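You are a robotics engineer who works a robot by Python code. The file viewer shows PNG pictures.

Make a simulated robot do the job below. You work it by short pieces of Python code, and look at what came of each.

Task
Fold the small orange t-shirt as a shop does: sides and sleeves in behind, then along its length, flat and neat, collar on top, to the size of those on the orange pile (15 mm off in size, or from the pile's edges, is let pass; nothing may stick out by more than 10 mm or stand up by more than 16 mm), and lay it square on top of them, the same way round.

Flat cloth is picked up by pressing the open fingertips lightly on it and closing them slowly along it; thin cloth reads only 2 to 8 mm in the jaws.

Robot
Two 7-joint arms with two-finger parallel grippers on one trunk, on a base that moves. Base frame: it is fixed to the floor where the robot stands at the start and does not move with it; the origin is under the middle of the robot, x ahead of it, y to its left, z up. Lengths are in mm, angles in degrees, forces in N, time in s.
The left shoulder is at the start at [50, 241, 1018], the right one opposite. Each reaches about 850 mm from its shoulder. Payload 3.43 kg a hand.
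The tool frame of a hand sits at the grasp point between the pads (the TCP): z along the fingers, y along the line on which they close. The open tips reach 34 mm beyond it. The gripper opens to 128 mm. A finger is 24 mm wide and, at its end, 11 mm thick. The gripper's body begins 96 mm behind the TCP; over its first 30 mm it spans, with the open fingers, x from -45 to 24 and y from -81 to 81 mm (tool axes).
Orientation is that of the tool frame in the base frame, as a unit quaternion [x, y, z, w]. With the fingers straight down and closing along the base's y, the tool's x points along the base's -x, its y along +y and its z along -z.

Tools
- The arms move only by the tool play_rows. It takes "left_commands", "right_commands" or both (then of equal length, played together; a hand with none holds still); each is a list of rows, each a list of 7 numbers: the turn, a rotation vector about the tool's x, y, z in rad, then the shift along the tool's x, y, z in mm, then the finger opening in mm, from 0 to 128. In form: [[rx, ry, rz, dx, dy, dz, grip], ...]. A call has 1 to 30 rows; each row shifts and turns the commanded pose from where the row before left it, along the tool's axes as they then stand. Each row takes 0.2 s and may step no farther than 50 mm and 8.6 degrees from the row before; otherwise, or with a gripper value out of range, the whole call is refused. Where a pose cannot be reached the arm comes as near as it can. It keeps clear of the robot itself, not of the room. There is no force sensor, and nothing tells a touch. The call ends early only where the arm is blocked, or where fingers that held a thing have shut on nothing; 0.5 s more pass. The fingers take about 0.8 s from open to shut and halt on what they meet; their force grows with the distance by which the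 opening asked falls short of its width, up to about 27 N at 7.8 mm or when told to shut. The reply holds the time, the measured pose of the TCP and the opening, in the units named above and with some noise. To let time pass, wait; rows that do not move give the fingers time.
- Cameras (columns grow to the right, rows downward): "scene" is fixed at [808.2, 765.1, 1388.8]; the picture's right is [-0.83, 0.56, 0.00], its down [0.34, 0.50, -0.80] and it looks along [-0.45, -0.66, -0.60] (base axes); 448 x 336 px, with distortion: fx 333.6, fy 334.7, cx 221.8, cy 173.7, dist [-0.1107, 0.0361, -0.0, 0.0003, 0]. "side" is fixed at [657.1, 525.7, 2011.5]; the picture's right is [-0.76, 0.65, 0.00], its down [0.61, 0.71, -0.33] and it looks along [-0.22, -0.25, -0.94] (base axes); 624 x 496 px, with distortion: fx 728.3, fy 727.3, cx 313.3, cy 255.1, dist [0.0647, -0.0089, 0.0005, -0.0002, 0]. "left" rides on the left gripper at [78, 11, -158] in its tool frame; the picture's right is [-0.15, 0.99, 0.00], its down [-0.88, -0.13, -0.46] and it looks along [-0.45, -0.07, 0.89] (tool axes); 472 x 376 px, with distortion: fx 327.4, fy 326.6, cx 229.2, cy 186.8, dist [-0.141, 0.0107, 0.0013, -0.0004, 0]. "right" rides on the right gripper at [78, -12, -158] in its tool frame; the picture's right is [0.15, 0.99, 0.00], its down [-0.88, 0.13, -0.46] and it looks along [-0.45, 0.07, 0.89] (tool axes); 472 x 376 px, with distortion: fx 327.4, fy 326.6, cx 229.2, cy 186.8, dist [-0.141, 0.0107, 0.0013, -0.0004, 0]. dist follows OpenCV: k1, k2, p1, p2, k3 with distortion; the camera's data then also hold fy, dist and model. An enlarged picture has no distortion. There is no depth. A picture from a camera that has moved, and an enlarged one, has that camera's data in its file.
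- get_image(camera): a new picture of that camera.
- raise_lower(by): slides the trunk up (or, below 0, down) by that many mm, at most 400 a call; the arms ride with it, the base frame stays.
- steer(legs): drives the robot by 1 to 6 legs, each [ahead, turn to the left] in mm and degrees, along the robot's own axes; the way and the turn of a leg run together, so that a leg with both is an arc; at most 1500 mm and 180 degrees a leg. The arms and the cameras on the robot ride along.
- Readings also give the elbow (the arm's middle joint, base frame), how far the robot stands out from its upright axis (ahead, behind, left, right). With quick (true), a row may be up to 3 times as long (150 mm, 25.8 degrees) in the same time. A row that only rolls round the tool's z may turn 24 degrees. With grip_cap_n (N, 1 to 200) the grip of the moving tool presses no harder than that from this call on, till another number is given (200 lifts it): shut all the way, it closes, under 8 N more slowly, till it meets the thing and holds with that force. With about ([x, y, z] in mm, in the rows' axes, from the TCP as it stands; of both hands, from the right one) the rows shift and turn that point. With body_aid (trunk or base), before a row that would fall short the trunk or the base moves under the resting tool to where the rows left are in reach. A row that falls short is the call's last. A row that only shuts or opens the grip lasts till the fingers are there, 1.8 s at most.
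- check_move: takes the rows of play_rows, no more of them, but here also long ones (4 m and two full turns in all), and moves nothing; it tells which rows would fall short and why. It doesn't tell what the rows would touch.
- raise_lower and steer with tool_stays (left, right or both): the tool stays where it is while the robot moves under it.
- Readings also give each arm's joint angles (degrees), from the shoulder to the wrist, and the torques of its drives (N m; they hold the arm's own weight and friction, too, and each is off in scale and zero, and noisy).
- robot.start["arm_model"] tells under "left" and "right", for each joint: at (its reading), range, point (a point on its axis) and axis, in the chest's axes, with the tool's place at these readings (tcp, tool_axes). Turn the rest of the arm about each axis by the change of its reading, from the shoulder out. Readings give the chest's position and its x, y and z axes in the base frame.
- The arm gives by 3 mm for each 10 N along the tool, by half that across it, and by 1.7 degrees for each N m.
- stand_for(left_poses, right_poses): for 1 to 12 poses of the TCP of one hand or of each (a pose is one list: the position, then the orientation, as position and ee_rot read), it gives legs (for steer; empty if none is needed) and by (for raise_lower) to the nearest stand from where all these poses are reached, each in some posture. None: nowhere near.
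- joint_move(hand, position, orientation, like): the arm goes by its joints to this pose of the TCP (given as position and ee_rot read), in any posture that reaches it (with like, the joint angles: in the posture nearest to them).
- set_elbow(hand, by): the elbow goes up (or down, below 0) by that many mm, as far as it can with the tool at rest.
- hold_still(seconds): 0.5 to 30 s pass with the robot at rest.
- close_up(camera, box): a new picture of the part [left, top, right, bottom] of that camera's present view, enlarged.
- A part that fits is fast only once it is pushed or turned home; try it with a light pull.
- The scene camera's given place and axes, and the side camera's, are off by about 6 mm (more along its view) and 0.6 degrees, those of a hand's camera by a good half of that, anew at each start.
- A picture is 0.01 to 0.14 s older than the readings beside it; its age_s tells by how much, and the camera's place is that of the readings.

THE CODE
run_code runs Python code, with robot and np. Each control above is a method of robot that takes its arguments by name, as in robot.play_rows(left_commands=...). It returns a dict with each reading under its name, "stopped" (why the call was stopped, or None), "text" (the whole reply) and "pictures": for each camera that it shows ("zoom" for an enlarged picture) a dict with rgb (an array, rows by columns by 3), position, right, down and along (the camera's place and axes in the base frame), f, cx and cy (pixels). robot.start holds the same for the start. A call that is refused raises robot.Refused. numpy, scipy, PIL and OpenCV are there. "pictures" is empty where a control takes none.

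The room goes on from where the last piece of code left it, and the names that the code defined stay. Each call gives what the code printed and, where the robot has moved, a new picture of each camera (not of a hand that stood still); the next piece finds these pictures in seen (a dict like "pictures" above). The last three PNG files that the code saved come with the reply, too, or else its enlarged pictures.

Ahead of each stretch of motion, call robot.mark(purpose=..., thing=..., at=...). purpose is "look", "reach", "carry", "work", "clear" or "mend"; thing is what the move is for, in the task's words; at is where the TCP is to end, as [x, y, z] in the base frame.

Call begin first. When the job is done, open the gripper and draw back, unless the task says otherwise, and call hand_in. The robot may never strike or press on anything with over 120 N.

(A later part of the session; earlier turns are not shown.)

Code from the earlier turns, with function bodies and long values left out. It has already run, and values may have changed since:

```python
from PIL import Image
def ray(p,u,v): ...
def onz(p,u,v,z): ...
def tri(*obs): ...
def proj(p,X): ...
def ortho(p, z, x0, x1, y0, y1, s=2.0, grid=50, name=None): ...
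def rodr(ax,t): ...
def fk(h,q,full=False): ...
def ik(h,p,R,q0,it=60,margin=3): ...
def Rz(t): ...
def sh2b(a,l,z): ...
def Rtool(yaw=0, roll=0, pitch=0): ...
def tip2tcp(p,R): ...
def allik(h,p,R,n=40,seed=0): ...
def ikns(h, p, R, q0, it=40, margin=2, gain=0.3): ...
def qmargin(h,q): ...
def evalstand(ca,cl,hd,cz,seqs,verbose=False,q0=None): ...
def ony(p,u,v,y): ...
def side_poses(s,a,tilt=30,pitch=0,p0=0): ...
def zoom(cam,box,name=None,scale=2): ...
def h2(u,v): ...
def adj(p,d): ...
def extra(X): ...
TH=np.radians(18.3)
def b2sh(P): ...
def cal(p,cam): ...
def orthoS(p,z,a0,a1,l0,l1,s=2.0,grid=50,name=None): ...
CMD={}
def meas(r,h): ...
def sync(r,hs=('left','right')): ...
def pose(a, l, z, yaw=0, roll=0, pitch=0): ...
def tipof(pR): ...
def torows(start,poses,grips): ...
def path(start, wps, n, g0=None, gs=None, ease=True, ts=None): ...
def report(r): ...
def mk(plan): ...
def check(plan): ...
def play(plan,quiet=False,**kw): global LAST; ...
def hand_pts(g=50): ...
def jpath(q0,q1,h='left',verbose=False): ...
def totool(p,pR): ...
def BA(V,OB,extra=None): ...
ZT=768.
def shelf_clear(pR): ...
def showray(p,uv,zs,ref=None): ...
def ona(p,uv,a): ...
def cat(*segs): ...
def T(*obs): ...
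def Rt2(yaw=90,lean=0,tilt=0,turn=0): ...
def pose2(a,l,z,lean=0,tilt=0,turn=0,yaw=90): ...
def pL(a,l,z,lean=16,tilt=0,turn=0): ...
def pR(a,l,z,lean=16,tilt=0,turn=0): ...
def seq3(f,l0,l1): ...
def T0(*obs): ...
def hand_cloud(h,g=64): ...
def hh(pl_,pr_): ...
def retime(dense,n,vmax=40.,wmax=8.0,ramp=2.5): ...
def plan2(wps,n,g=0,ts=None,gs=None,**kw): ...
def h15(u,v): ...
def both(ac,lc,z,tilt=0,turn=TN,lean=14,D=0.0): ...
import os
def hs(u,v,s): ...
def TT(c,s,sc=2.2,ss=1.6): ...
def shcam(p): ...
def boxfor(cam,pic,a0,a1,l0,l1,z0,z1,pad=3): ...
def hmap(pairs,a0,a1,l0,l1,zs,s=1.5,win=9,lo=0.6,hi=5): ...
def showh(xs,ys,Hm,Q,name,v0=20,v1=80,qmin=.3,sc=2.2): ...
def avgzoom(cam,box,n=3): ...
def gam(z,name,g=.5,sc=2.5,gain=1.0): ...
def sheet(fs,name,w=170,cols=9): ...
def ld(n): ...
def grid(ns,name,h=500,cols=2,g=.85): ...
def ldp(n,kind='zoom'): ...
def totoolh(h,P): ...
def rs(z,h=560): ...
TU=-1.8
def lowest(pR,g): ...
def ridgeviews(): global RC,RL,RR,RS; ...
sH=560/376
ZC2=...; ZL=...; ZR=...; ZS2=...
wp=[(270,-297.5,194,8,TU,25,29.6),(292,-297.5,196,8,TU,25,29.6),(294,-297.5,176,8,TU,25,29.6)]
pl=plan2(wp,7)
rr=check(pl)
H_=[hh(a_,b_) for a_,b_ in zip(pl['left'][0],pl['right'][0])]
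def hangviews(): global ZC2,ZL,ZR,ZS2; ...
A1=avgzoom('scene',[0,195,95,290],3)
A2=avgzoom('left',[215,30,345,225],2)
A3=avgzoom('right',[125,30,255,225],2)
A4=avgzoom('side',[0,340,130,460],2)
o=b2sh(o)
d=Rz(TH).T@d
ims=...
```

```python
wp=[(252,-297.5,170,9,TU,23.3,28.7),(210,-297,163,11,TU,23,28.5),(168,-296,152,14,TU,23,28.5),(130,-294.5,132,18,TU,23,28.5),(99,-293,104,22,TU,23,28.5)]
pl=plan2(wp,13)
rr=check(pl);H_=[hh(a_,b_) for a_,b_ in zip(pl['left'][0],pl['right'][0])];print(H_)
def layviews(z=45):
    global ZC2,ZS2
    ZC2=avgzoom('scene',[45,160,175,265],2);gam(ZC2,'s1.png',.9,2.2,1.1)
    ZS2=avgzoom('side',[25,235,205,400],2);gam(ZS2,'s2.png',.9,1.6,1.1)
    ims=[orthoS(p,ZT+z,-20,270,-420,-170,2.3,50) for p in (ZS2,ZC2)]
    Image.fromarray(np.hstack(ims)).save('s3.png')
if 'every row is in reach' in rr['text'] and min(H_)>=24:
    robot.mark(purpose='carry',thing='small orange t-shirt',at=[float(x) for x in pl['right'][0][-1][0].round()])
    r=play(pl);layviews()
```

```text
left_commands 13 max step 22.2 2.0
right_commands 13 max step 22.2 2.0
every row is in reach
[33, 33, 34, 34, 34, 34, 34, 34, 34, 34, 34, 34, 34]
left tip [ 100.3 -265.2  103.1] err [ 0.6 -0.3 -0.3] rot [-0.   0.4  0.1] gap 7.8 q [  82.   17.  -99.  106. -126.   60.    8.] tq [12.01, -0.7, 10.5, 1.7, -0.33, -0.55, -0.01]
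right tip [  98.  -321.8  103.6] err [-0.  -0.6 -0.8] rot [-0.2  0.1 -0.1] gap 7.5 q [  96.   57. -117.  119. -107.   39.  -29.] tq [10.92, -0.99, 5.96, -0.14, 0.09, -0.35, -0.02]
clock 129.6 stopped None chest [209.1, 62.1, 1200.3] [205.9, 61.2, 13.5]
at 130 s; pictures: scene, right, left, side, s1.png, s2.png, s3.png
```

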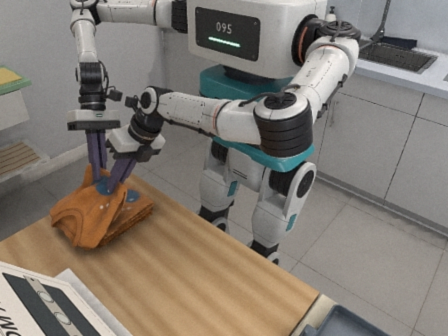

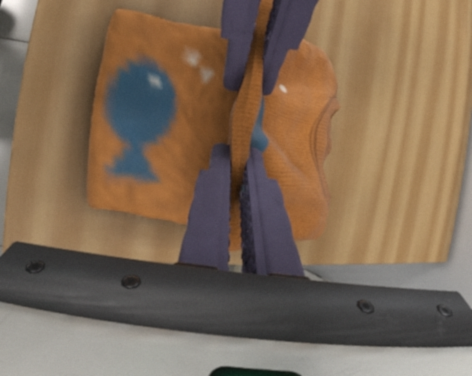

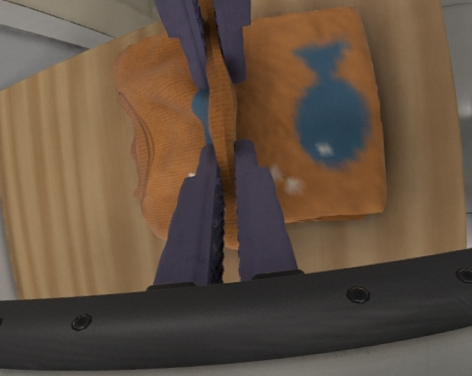

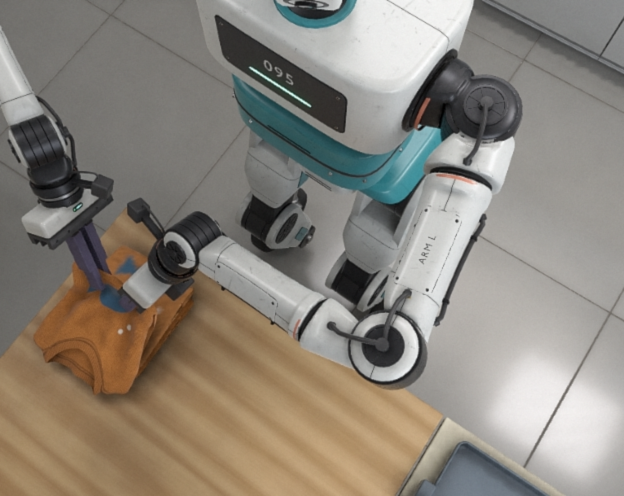

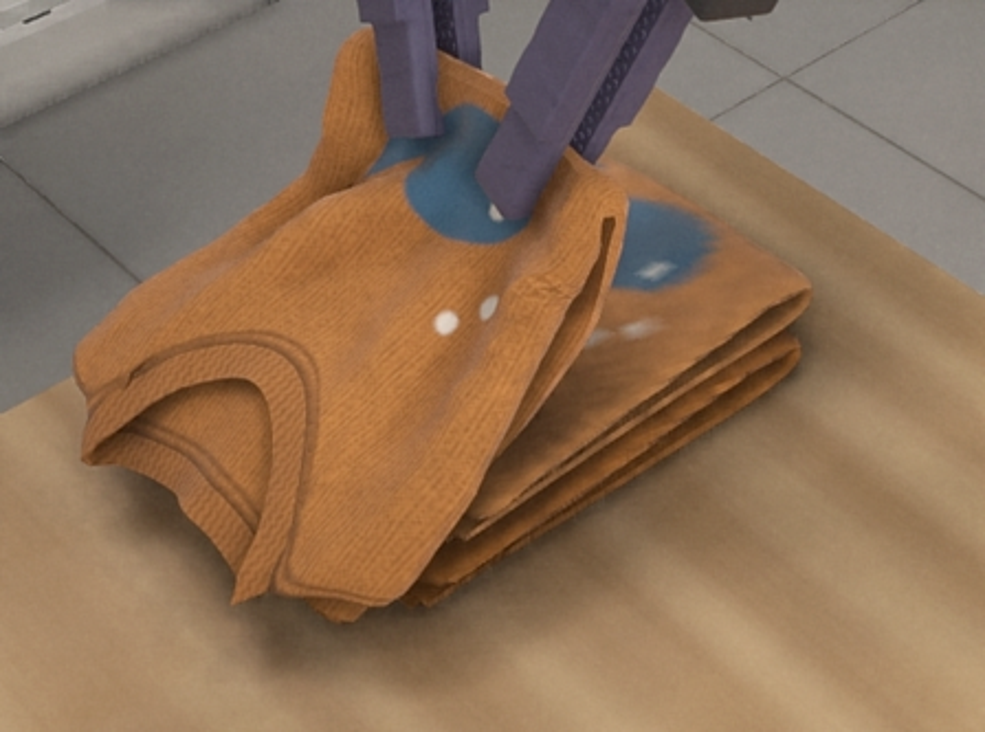

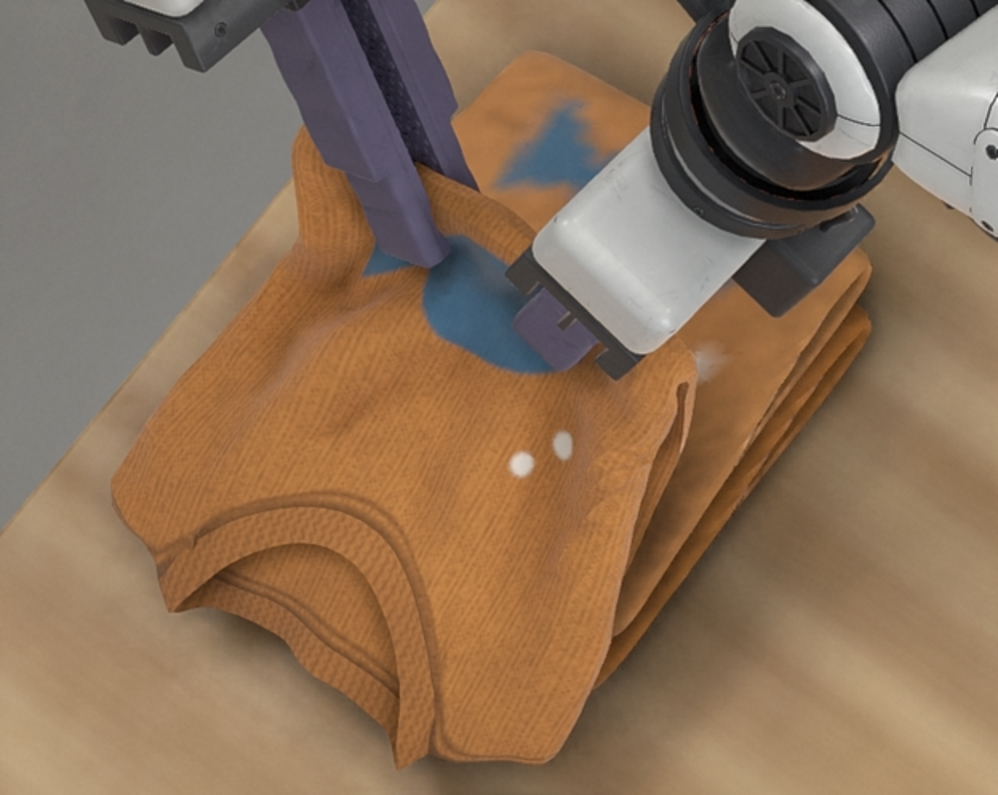

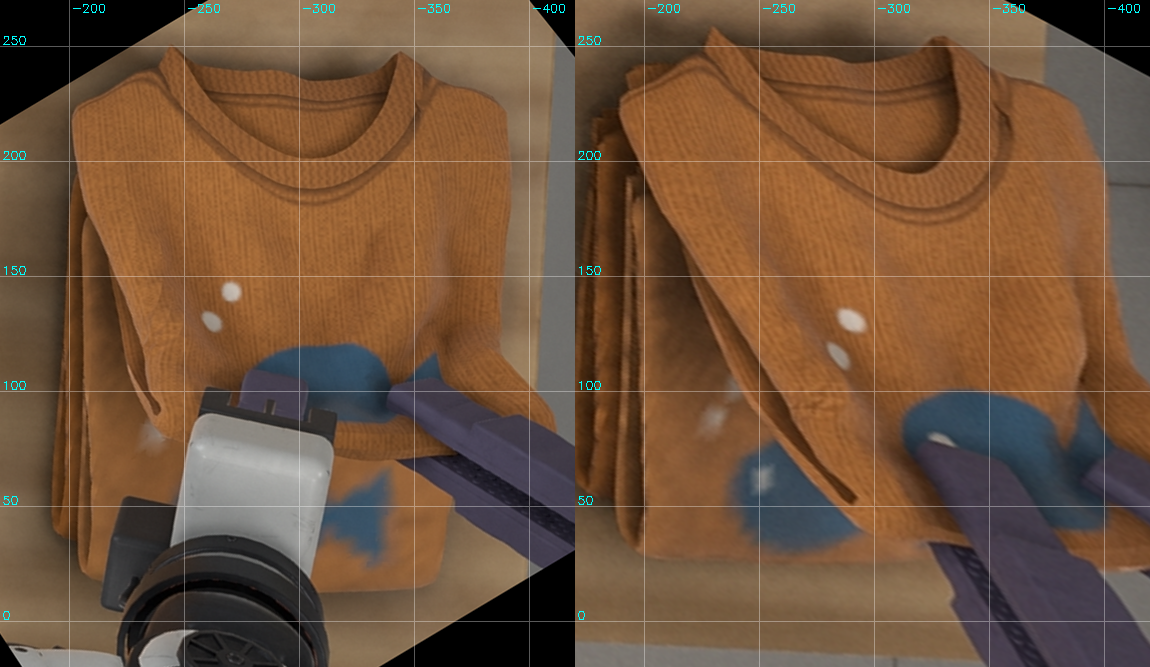

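```python
print('tip L',TT((231,605),(397,768)))
print('tip R',TT((82,462),(171,611)))
print('shoulder L',TT((386,603),(550,761)))
print('shoulder R',TT((75,372),(112,500)))
print('bub2',TT((446,322),(521,464)))
print('ridge L',TT((610,218),(683,384)))
print('ridge R',TT((352,35),(300,135)))
o,d=ray(ZC2,*hs(352,623,2.2));o=b2sh(o);d=Rz(TH).T@d
for z_ in(10,20,30):t=(ZT+z_-o[2])/d[2];print('hem corner',(o+t*d-[0,0,ZT]).round())
print('pile eye',b2sh(onz(ZC2,*hs(657,271,2.2),ZT+32.3)).round(1))
AS=avgzoom('side',[30,270,170,398],3);AC=avgzoom('scene',[48,172,140,252],3)
xs,ys,Hm,Q,_=hmap([(AS,AC)],90,260,-405,-185,np.arange(20,115,1.),win=11)
showh(xs,ys,Hm,Q,'s1.png',20,110,.25,3)
```

```text
tip L (array([ 251.1, -252.6,   21.4]), array([0.1, 0.1]))
tip R (array([ 247.9, -352. ,   25.1]), array([0.4, 0.4]))
shoulder L (array([ 221.1, -206. ,   28.4]), array([1., 1.]))
shoulder R (array([ 227. , -391.4,   31.1]), array([0.1, 0.1]))
bub2 (array([ 145.1, -260.8,   72.2]), array([0., 0.]))
ridge L (array([  98.3, -215.8,  114. ]), array([0.1, 0.1]))
ridge R (array([  94.5, -373.5,  122. ]), array([0., 0.]))
hem corner [ 226. -224.   10.]
hem corner [ 230. -215.   20.]
hem corner [ 233. -205.   30.]
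pile eye [  53.5 -263.4  800.3]
at 130 s; pictures: s1.png
```

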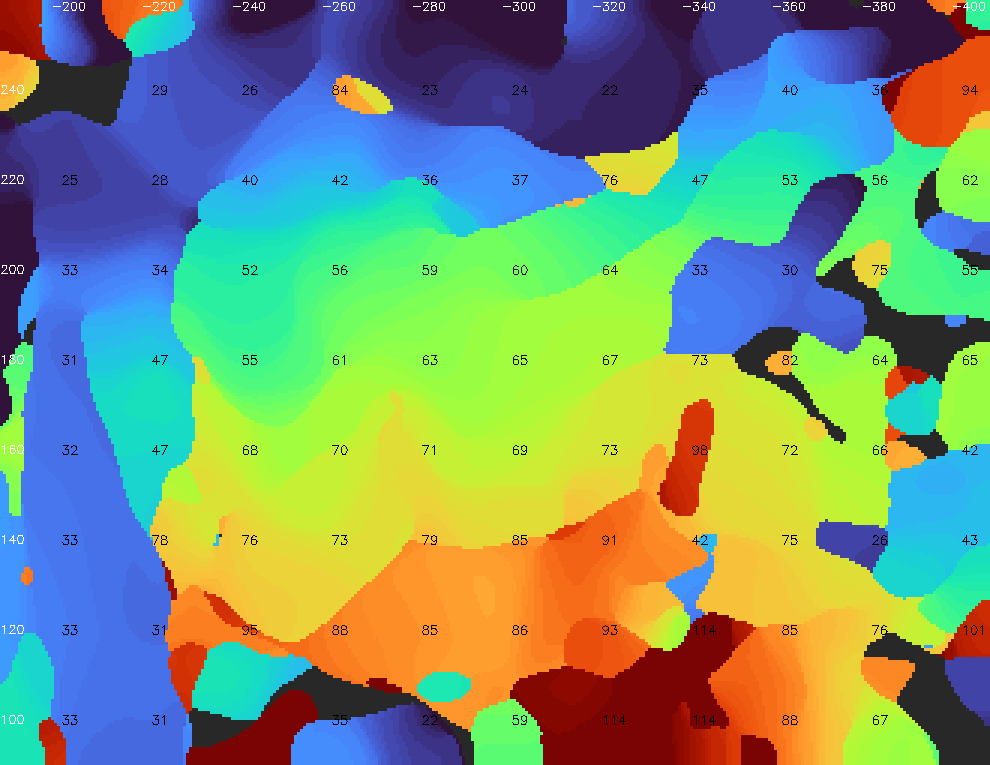

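```python
wp=[(76,-288.5,82,25,TU,23,28.5),(56,-287,65,28,TU,23,28.5),(42,-288,57,30,TU,23,28.5)]
pl=plan2(wp,7)
rr=check(pl);H_=[hh(a_,b_) for a_,b_ in zip(pl['left'][0],pl['right'][0])];print(H_)
def fullmap(name='s3.png',v0=30,v1=80,z1=95):
    global AS,AC,HM
    AS=avgzoom('side',[45,250,200,385],3);AC=avgzoom('scene',[57,172,160,250],3)
    xs,ys,Hm,Q,_=hmap([(AS,AC)],0,230,-405,-185,np.arange(25,z1,1.),win=11);HM=(xs,ys,Hm,Q)
    i1=showh(xs,ys,Hm,Q,None,v0,v1,.25,2.0);i2=orthoS(AS,ZT+55,0,230,-405,-185,3.0,20)
    h_=min(i1.shape[0],i2.shape[0]);Image.fromarray(np.hstack([i1[:h_],i2[:h_]])).save(name)
if 'every row is in reach' in rr['text'] and min(H_)>=24:
    robot.mark(purpose='carry',thing='small orange t-shirt',at=[float(x) for x in pl['right'][0][-1][0].round()])
    r=play(pl);layviews(52);fullmap()
```

```text
left_commands 7 max step 19.6 1.9
right_commands 7 max step 19.6 1.9
every row is in reach
[34, 34, 34, 34, 34, 34, 34]
left tip [  43.2 -259.8   55.7] err [ 0.4 -0.  -0.7] rot [0.2 0.3 0. ] gap 7.8 q [  74.   14. -107.  116. -151.   68.   24.] tq [10.34, -1.1, 9.43, 2.8, -0.43, -0.27, -0.01]
right tip [  41.3 -317.    56.7] err [ 0.2 -0.8 -0.8] rot [-0.2 -0.1 -0.1] gap 7.6 q [  80.   64. -117.  131. -148.   38.   -6.] tq [8.25, 0.0, 4.83, 2.07, -0.15, -0.29, 0.02]
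clock 131.5 stopped None chest [209.1, 62.2, 1199.0] [206.0, 61.2, 13.5]
at 132 s; pictures: scene, right, left, side, s1.png, s2.png, s3.png
```

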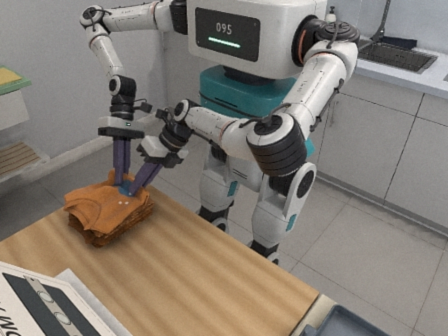

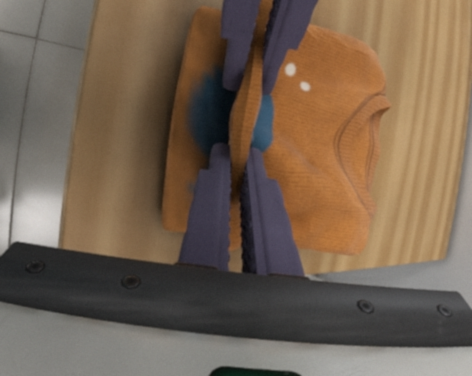

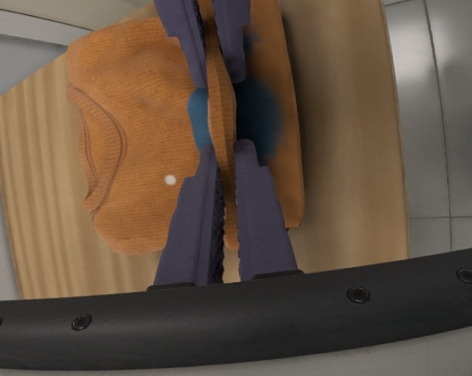

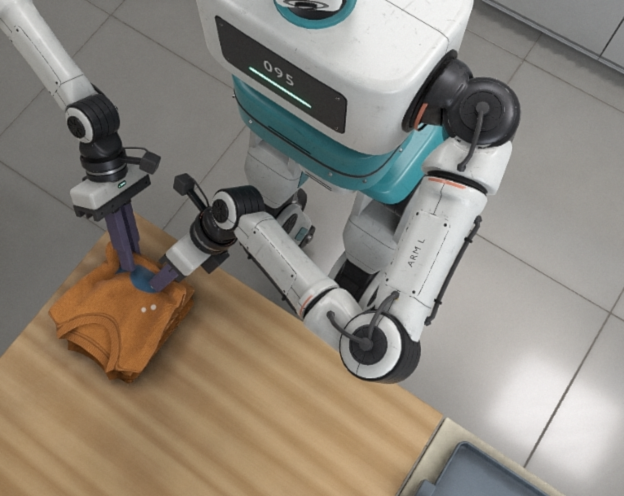

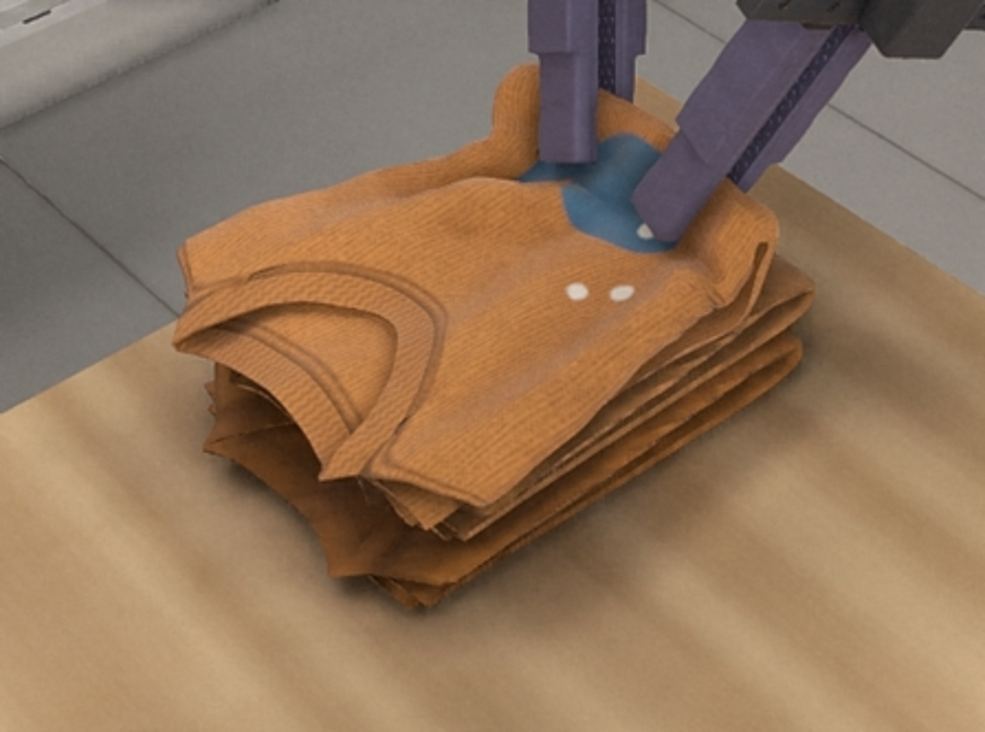

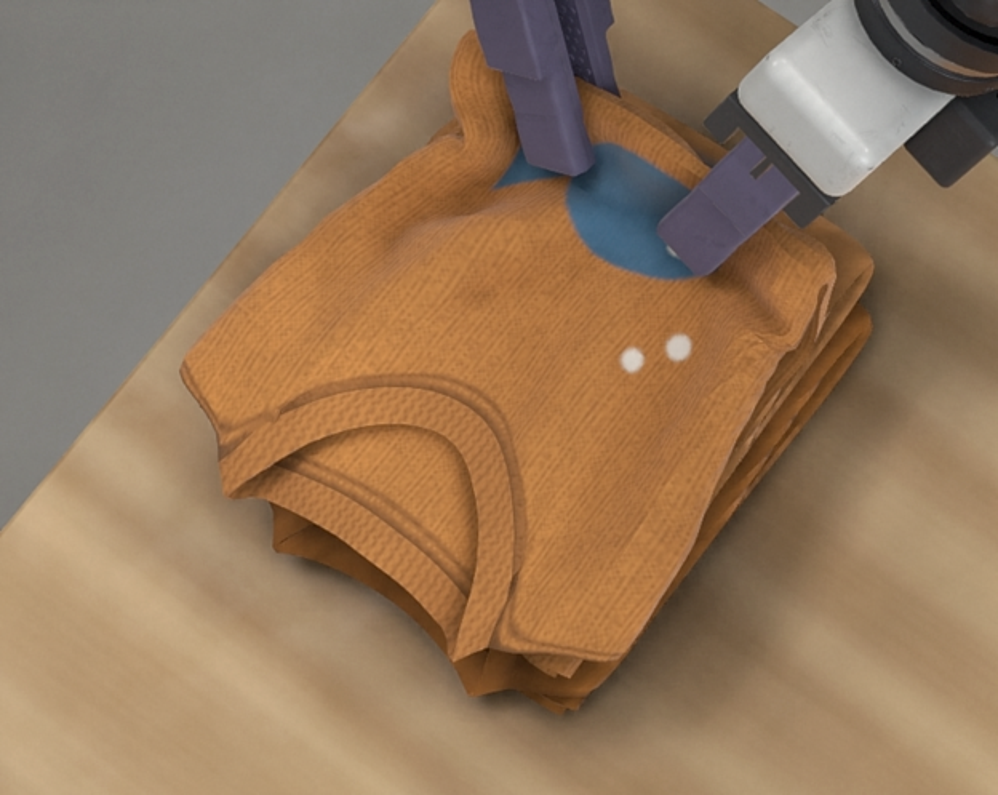

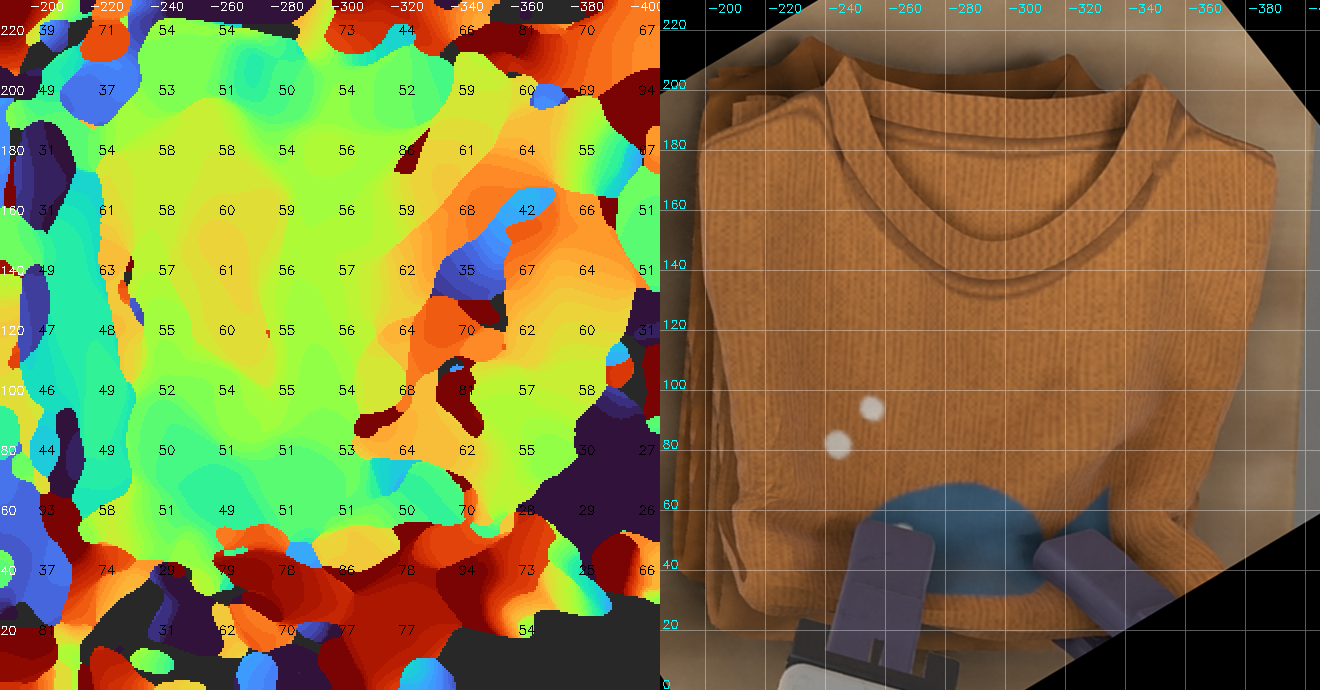

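```python
print('tip L',TT((320,479),(453,661)))
print('tip R',TT((173,346),(223,495)))
print('shoulder L',TT((486,505),(622,659)))
print('shoulder R',TT((181,247),(182,366)))
print('bub2',TT((576,291),(631,360)))
print('ridge L',TT((762,242),(824,285)))
print('ridge R',TT((505,75),(460,40)))
print('hem L',TT((427,529),(569,678)))
print('pile near L',TT((812,293),(871,262)))
gam(AC,'s1.png',.75,2.8,1.2);gam(AS,'s2.png',.9,2.0,1.1)
U=avgzoom('scene',[60,200,120,245],6);gam(U,'s3.png',.7,2.6,1.7)
```

```text
tip L (array([ 211.3, -246.7,   54.5]), array([0.1, 0.1]))
tip R (array([ 205.5, -349.4,   53.1]), array([0.2, 0.2]))
shoulder L (array([ 180.3, -199.8,   46.5]), array([0.9, 0.9]))
shoulder R (array([ 176.9, -385.7,   62.8]), array([0.3, 0.3]))
bub2 (array([  94.2, -256.3,   54.1]), array([0.1, 0.1]))
ridge L (array([  39.3, -210.3,   66.3]), array([0.5, 0.5]))
ridge R (array([  32.4, -373.7,   67.2]), array([2.4, 2.4]))
hem L (array([ 195.2, -214.8,   37.1]), array([0.3, 0.3]))
pile near L (array([  16.6, -214.4,   21.9]), array([0.4, 0.4]))
at 132 s; pictures: s1.png, s2.png, s3.png
```

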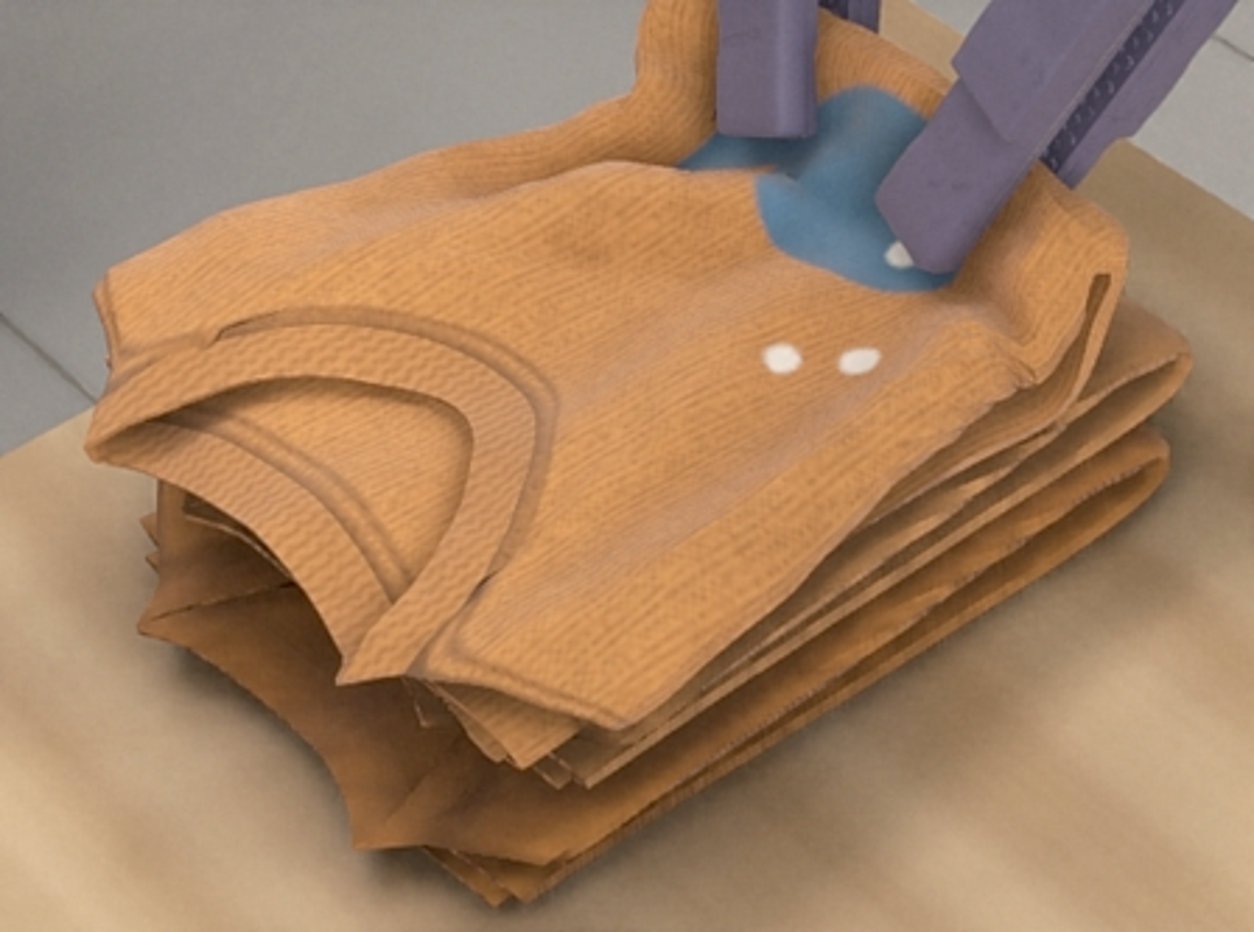

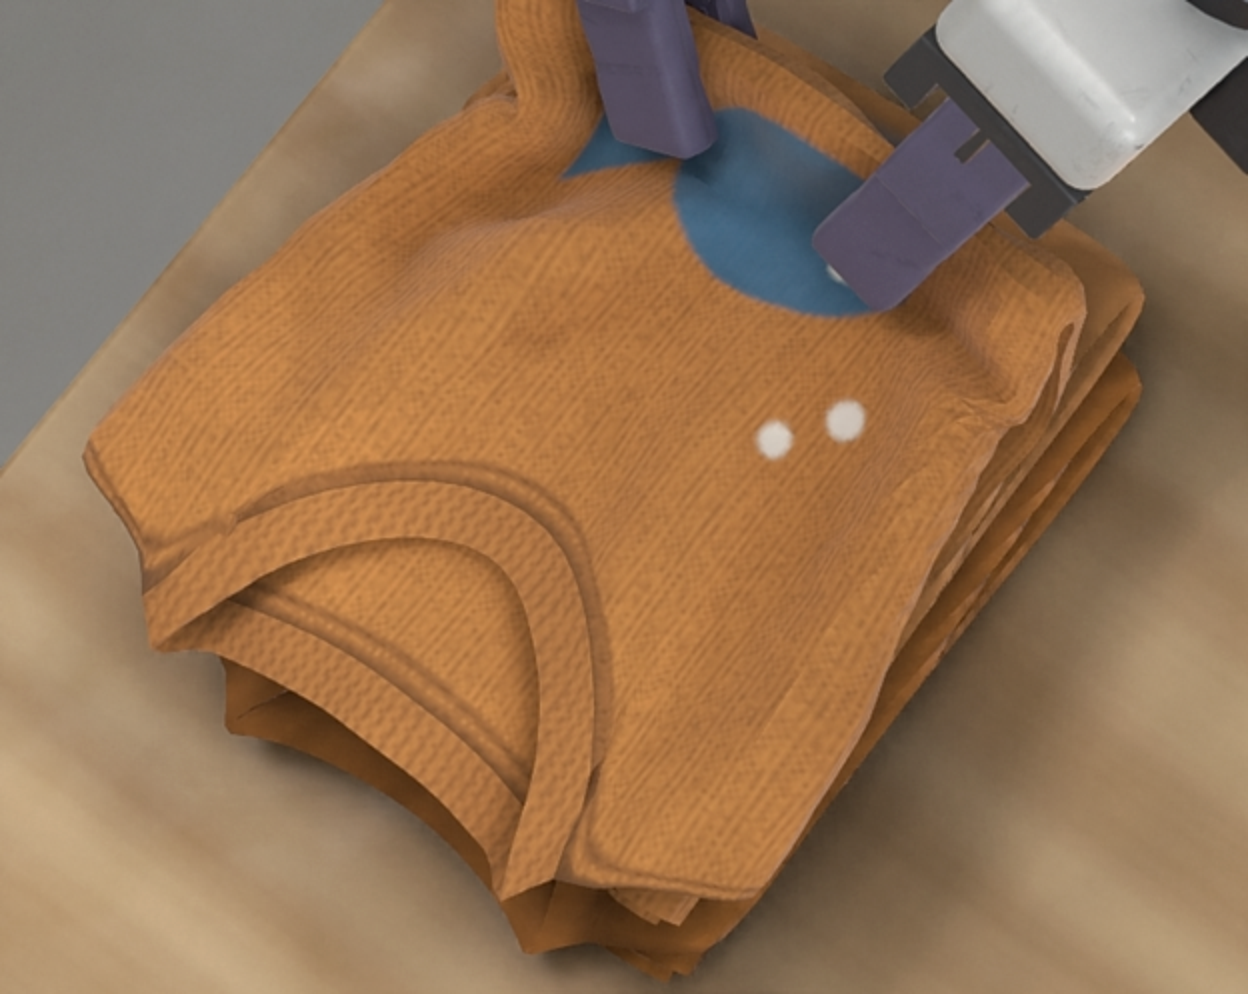

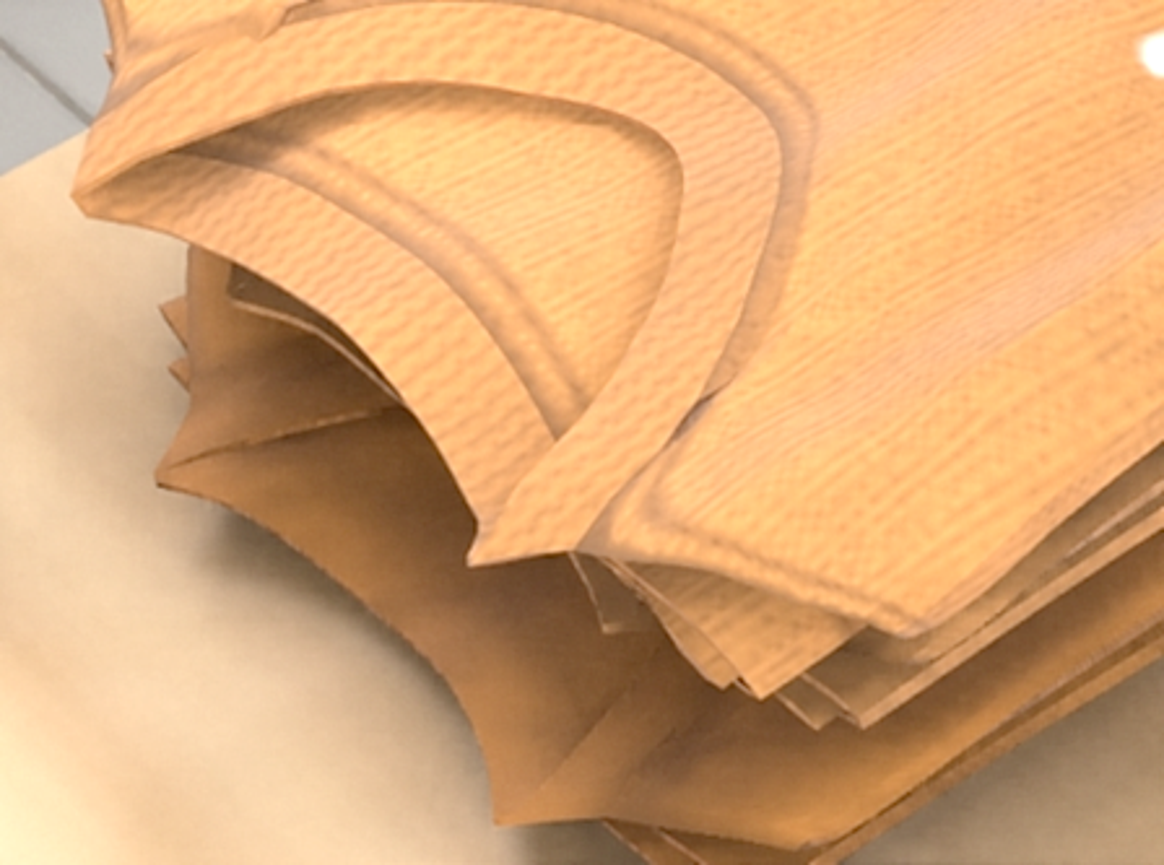

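```python
def both3(ac,lc,z,tilt,turn,dL,dR):
    t=np.radians(turn);out=[]
    for sg,d,f,dz in((1,dL,pL,-.5),(-1,dR,pR,.5)):
        w=28.55-30*np.sin(np.radians(d))
        out.append(f(ac-sg*np.sin(t)*w,lc+sg*np.cos(t)*w,z+dz,22+d,tilt,turn))
    return tuple(out)
def plan3(wps,n,g=0,gs=None,**kw):
    B=[both3(*w) for w in wps]
    dense={'left':path(CMD['left'],[b[0] for b in B],400,g,gs,ease=False),'right':path(CMD['right'],[b[1] for b in B],400,g,gs,ease=False)}
    return retime(dense,n,**kw)
wp=[(68,-289.5,85,24,TU,1,1),(104,-291,122,18,TU,1.5,1),(140,-292.5,158,12,TU,4,2),(168,-293,184,9,TU,8,4)]
pl=plan3(wp,11)
rr=check(pl);H_=[hh(a_,b_) for a_,b_ in zip(pl['left'][0],pl['right'][0])];print(H_)
e=both3(42,-289,57,30,TU,8,4);print(hh(*e),[lowest(x,8) for x in e])
```

```text
left_commands 11 max step 23.6 3.1
right_commands 11 max step 23.7 3.1
every row is in reach
[34, 34, 34, 34, 34, 33, 33, 31, 31, 30, 30]
30 [array([  33.1, -253.9,   43.8]), array([  30.5, -325.9,   45.4])]
at 132 s; pictures: scene, side
```

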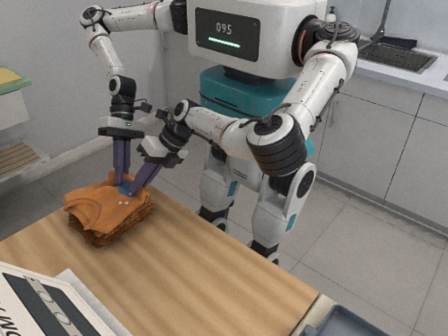

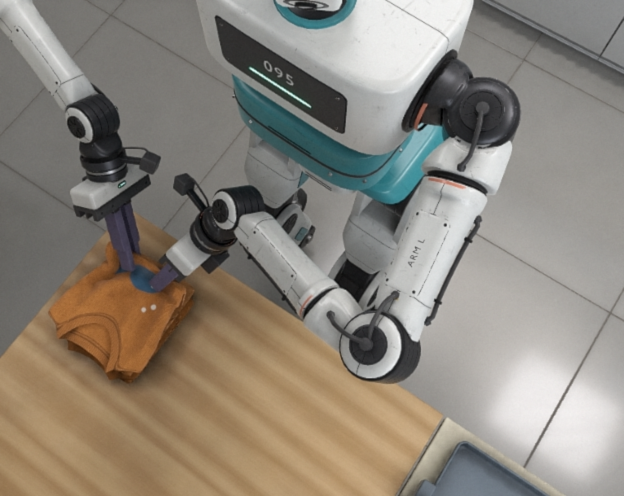

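```python
robot.mark(purpose='mend',thing='small orange t-shirt',at=[float(x) for x in pl['right'][0][-1][0].round()])
r=play(pl)
ZC2=avgzoom('scene',[25,135,175,270],2);gam(ZC2,'s1.png',.85,2.4,1.1)
ZS2=avgzoom('side',[10,240,205,420],2);gam(ZS2,'s2.png',.9,1.5,1.1)
ZL=cal(zoom('left',[130,0,380,260]),'left');ZR=cal(zoom('right',[90,0,340,260]),'right')
Image.fromarray(np.hstack([rs(ZL),rs(ZR)])).save('s3.png')
```

```text
left tip [ 169.5 -268.8  182.8] err [ 0.5 -0.2 -0.7] rot [ 0.1 -0.3  0.3] gap 7.7 q [ 86.  18. -87.  85. -92.  60. -23.] tq [14.34, -0.59, 11.14, 1.17, 0.08, -0.68, 0.01]
right tip [ 166.7 -319.8  184.1] err [-0.7 -0.2 -0.4] rot [-0.2 -0.3 -0.3] gap 7.5 q [ 102.   45. -109.   92.  -66.   57.  -56.] tq [14.08, -0.98, 6.84, -0.96, 0.31, -0.25, 0.08]
clock 134.4 stopped None chest [209.1, 62.1, 1198.5] [205.9, 61.2, 13.5]
at 135 s; pictures: scene, right, left, side, s1.png, s2.png, s3.png
```

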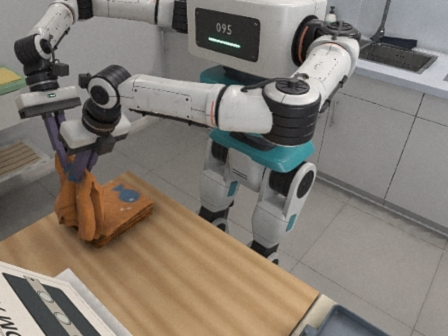

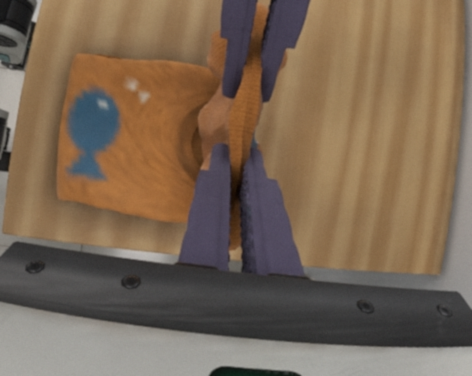

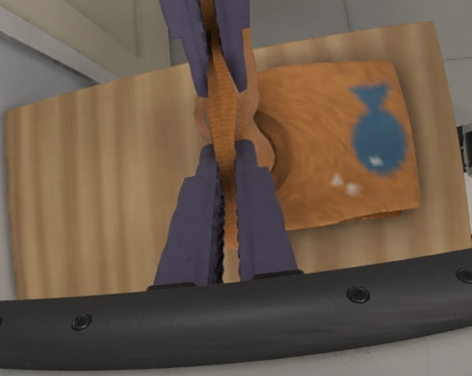

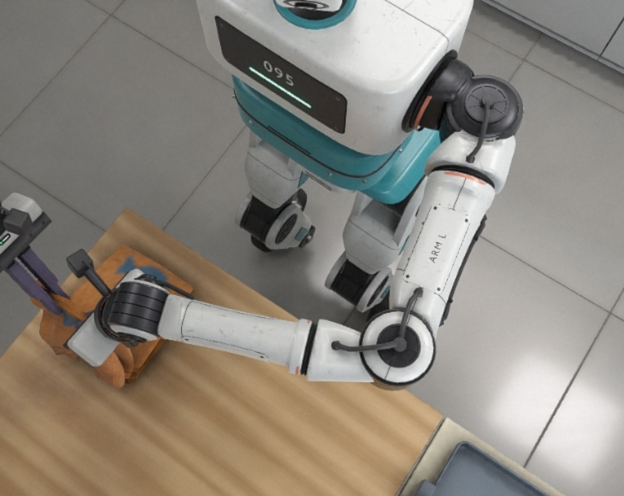

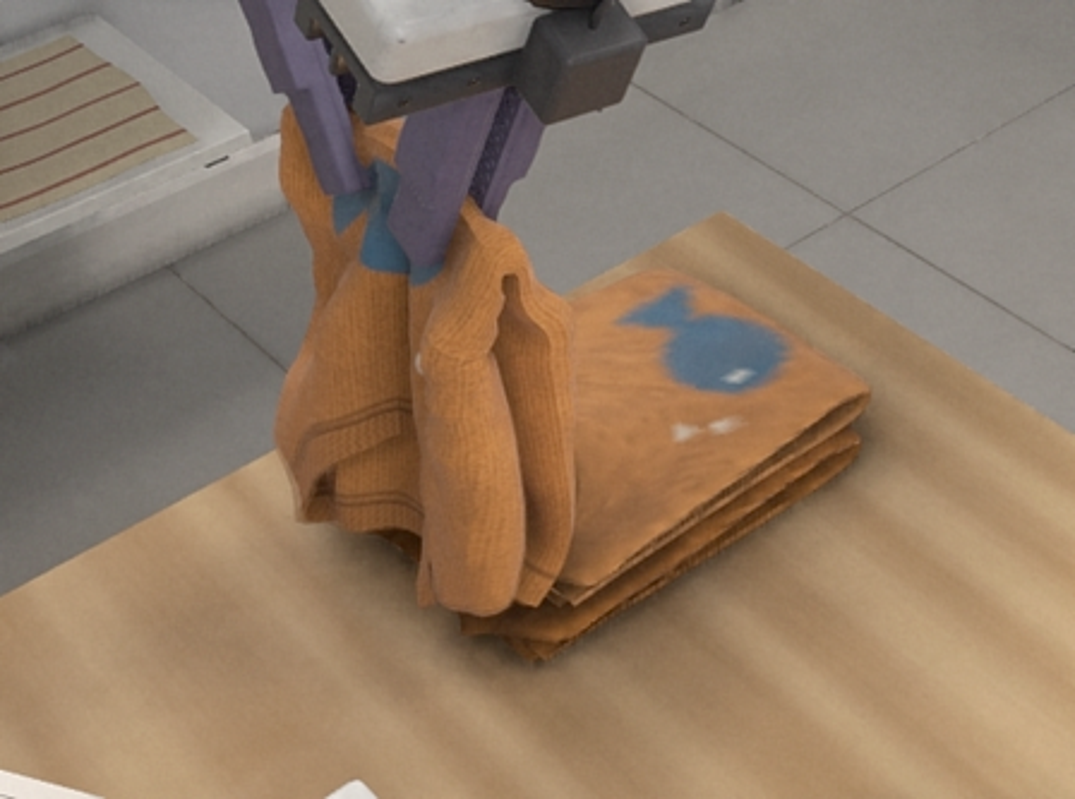

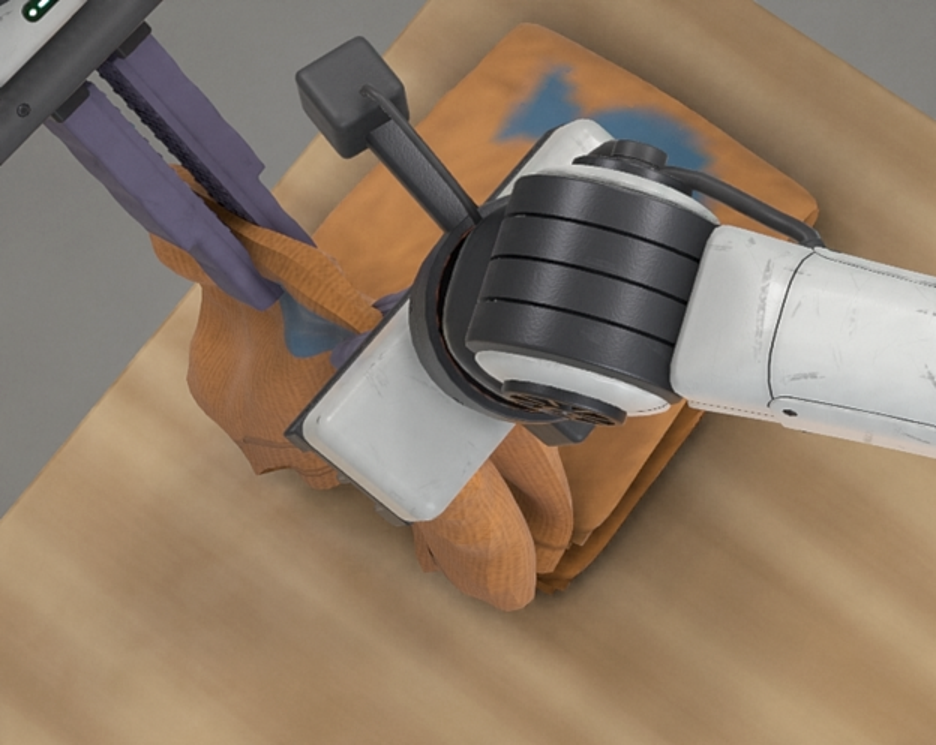

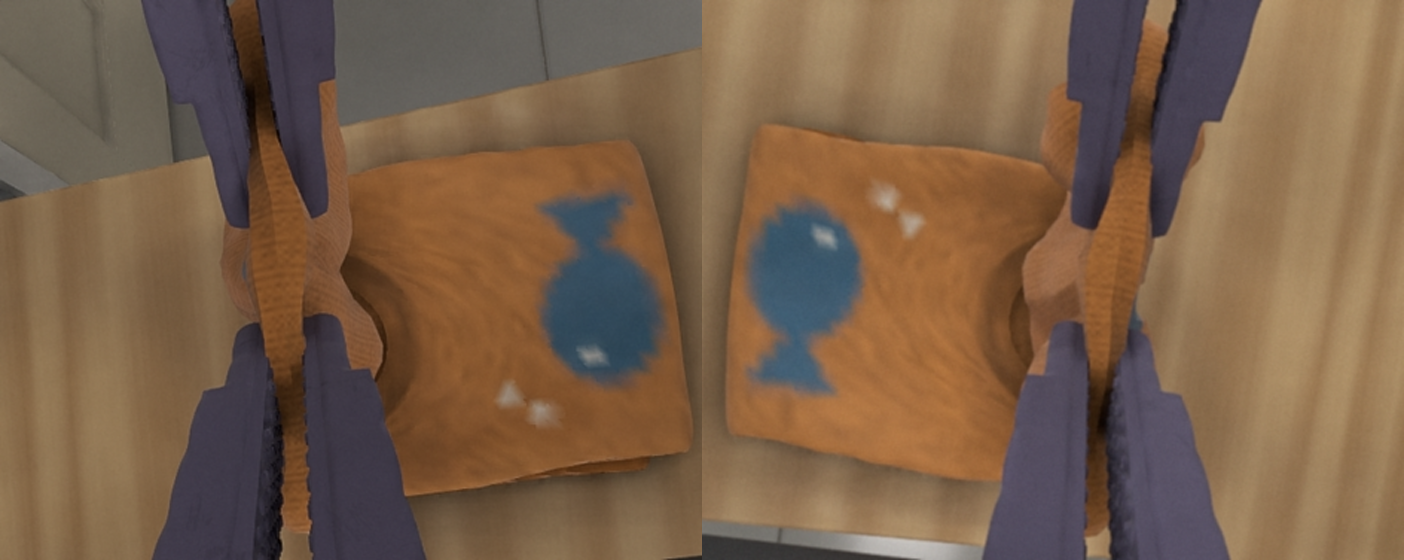

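```python
print('shoulder L',TT((490,616),(517,610),2.4,1.5))
print('shoulder L side',TT((523,560),(536,570),2.4,1.5))
print('tip L',TT((421,606),(424,572),2.4,1.5))
print('tip R',TT((297,521),(256,473),2.4,1.5))
print('shoulder R',TT((275,430),(189,380),2.4,1.5))
print('hem L',TT((538,607),(551,573),2.4,1.5))
print('ridge L',TT((511,276),(511,276),2.4,1.5)[1])
print('pile eye',b2sh(onz(ZC2,*hs(739,376,2.4),ZT+32.3)).round(1))
U=avgzoom('scene',[45,190,125,255],4);gam(U,'s1.png',.7,2.6,1.4)
U2=avgzoom('side',[30,310,150,400],3);gam(U2,'s2.png',.8,1.8,1.2)
```

```text
shoulder L (array([ 219.1, -215.7,   44.2]), array([0.1, 0.1]))
shoulder L side (array([ 202. , -211.5,   64.9]), array([0.8, 0.8]))
tip L (array([ 225.8, -263.4,   23. ]), array([0.3, 0.3]))
tip R (array([ 230.1, -346.9,   24.4]), array([1.6, 1.6]))
shoulder R (array([ 213. , -385.2,   43.9]), array([1., 1.]))
hem L (array([ 199.7, -216.2,   32.1]), array([0.5, 0.5]))
ridge L [13.8 13.8]
pile eye [  53.6 -263.9  800.3]
at 135 s; pictures: s1.png, s2.png
```

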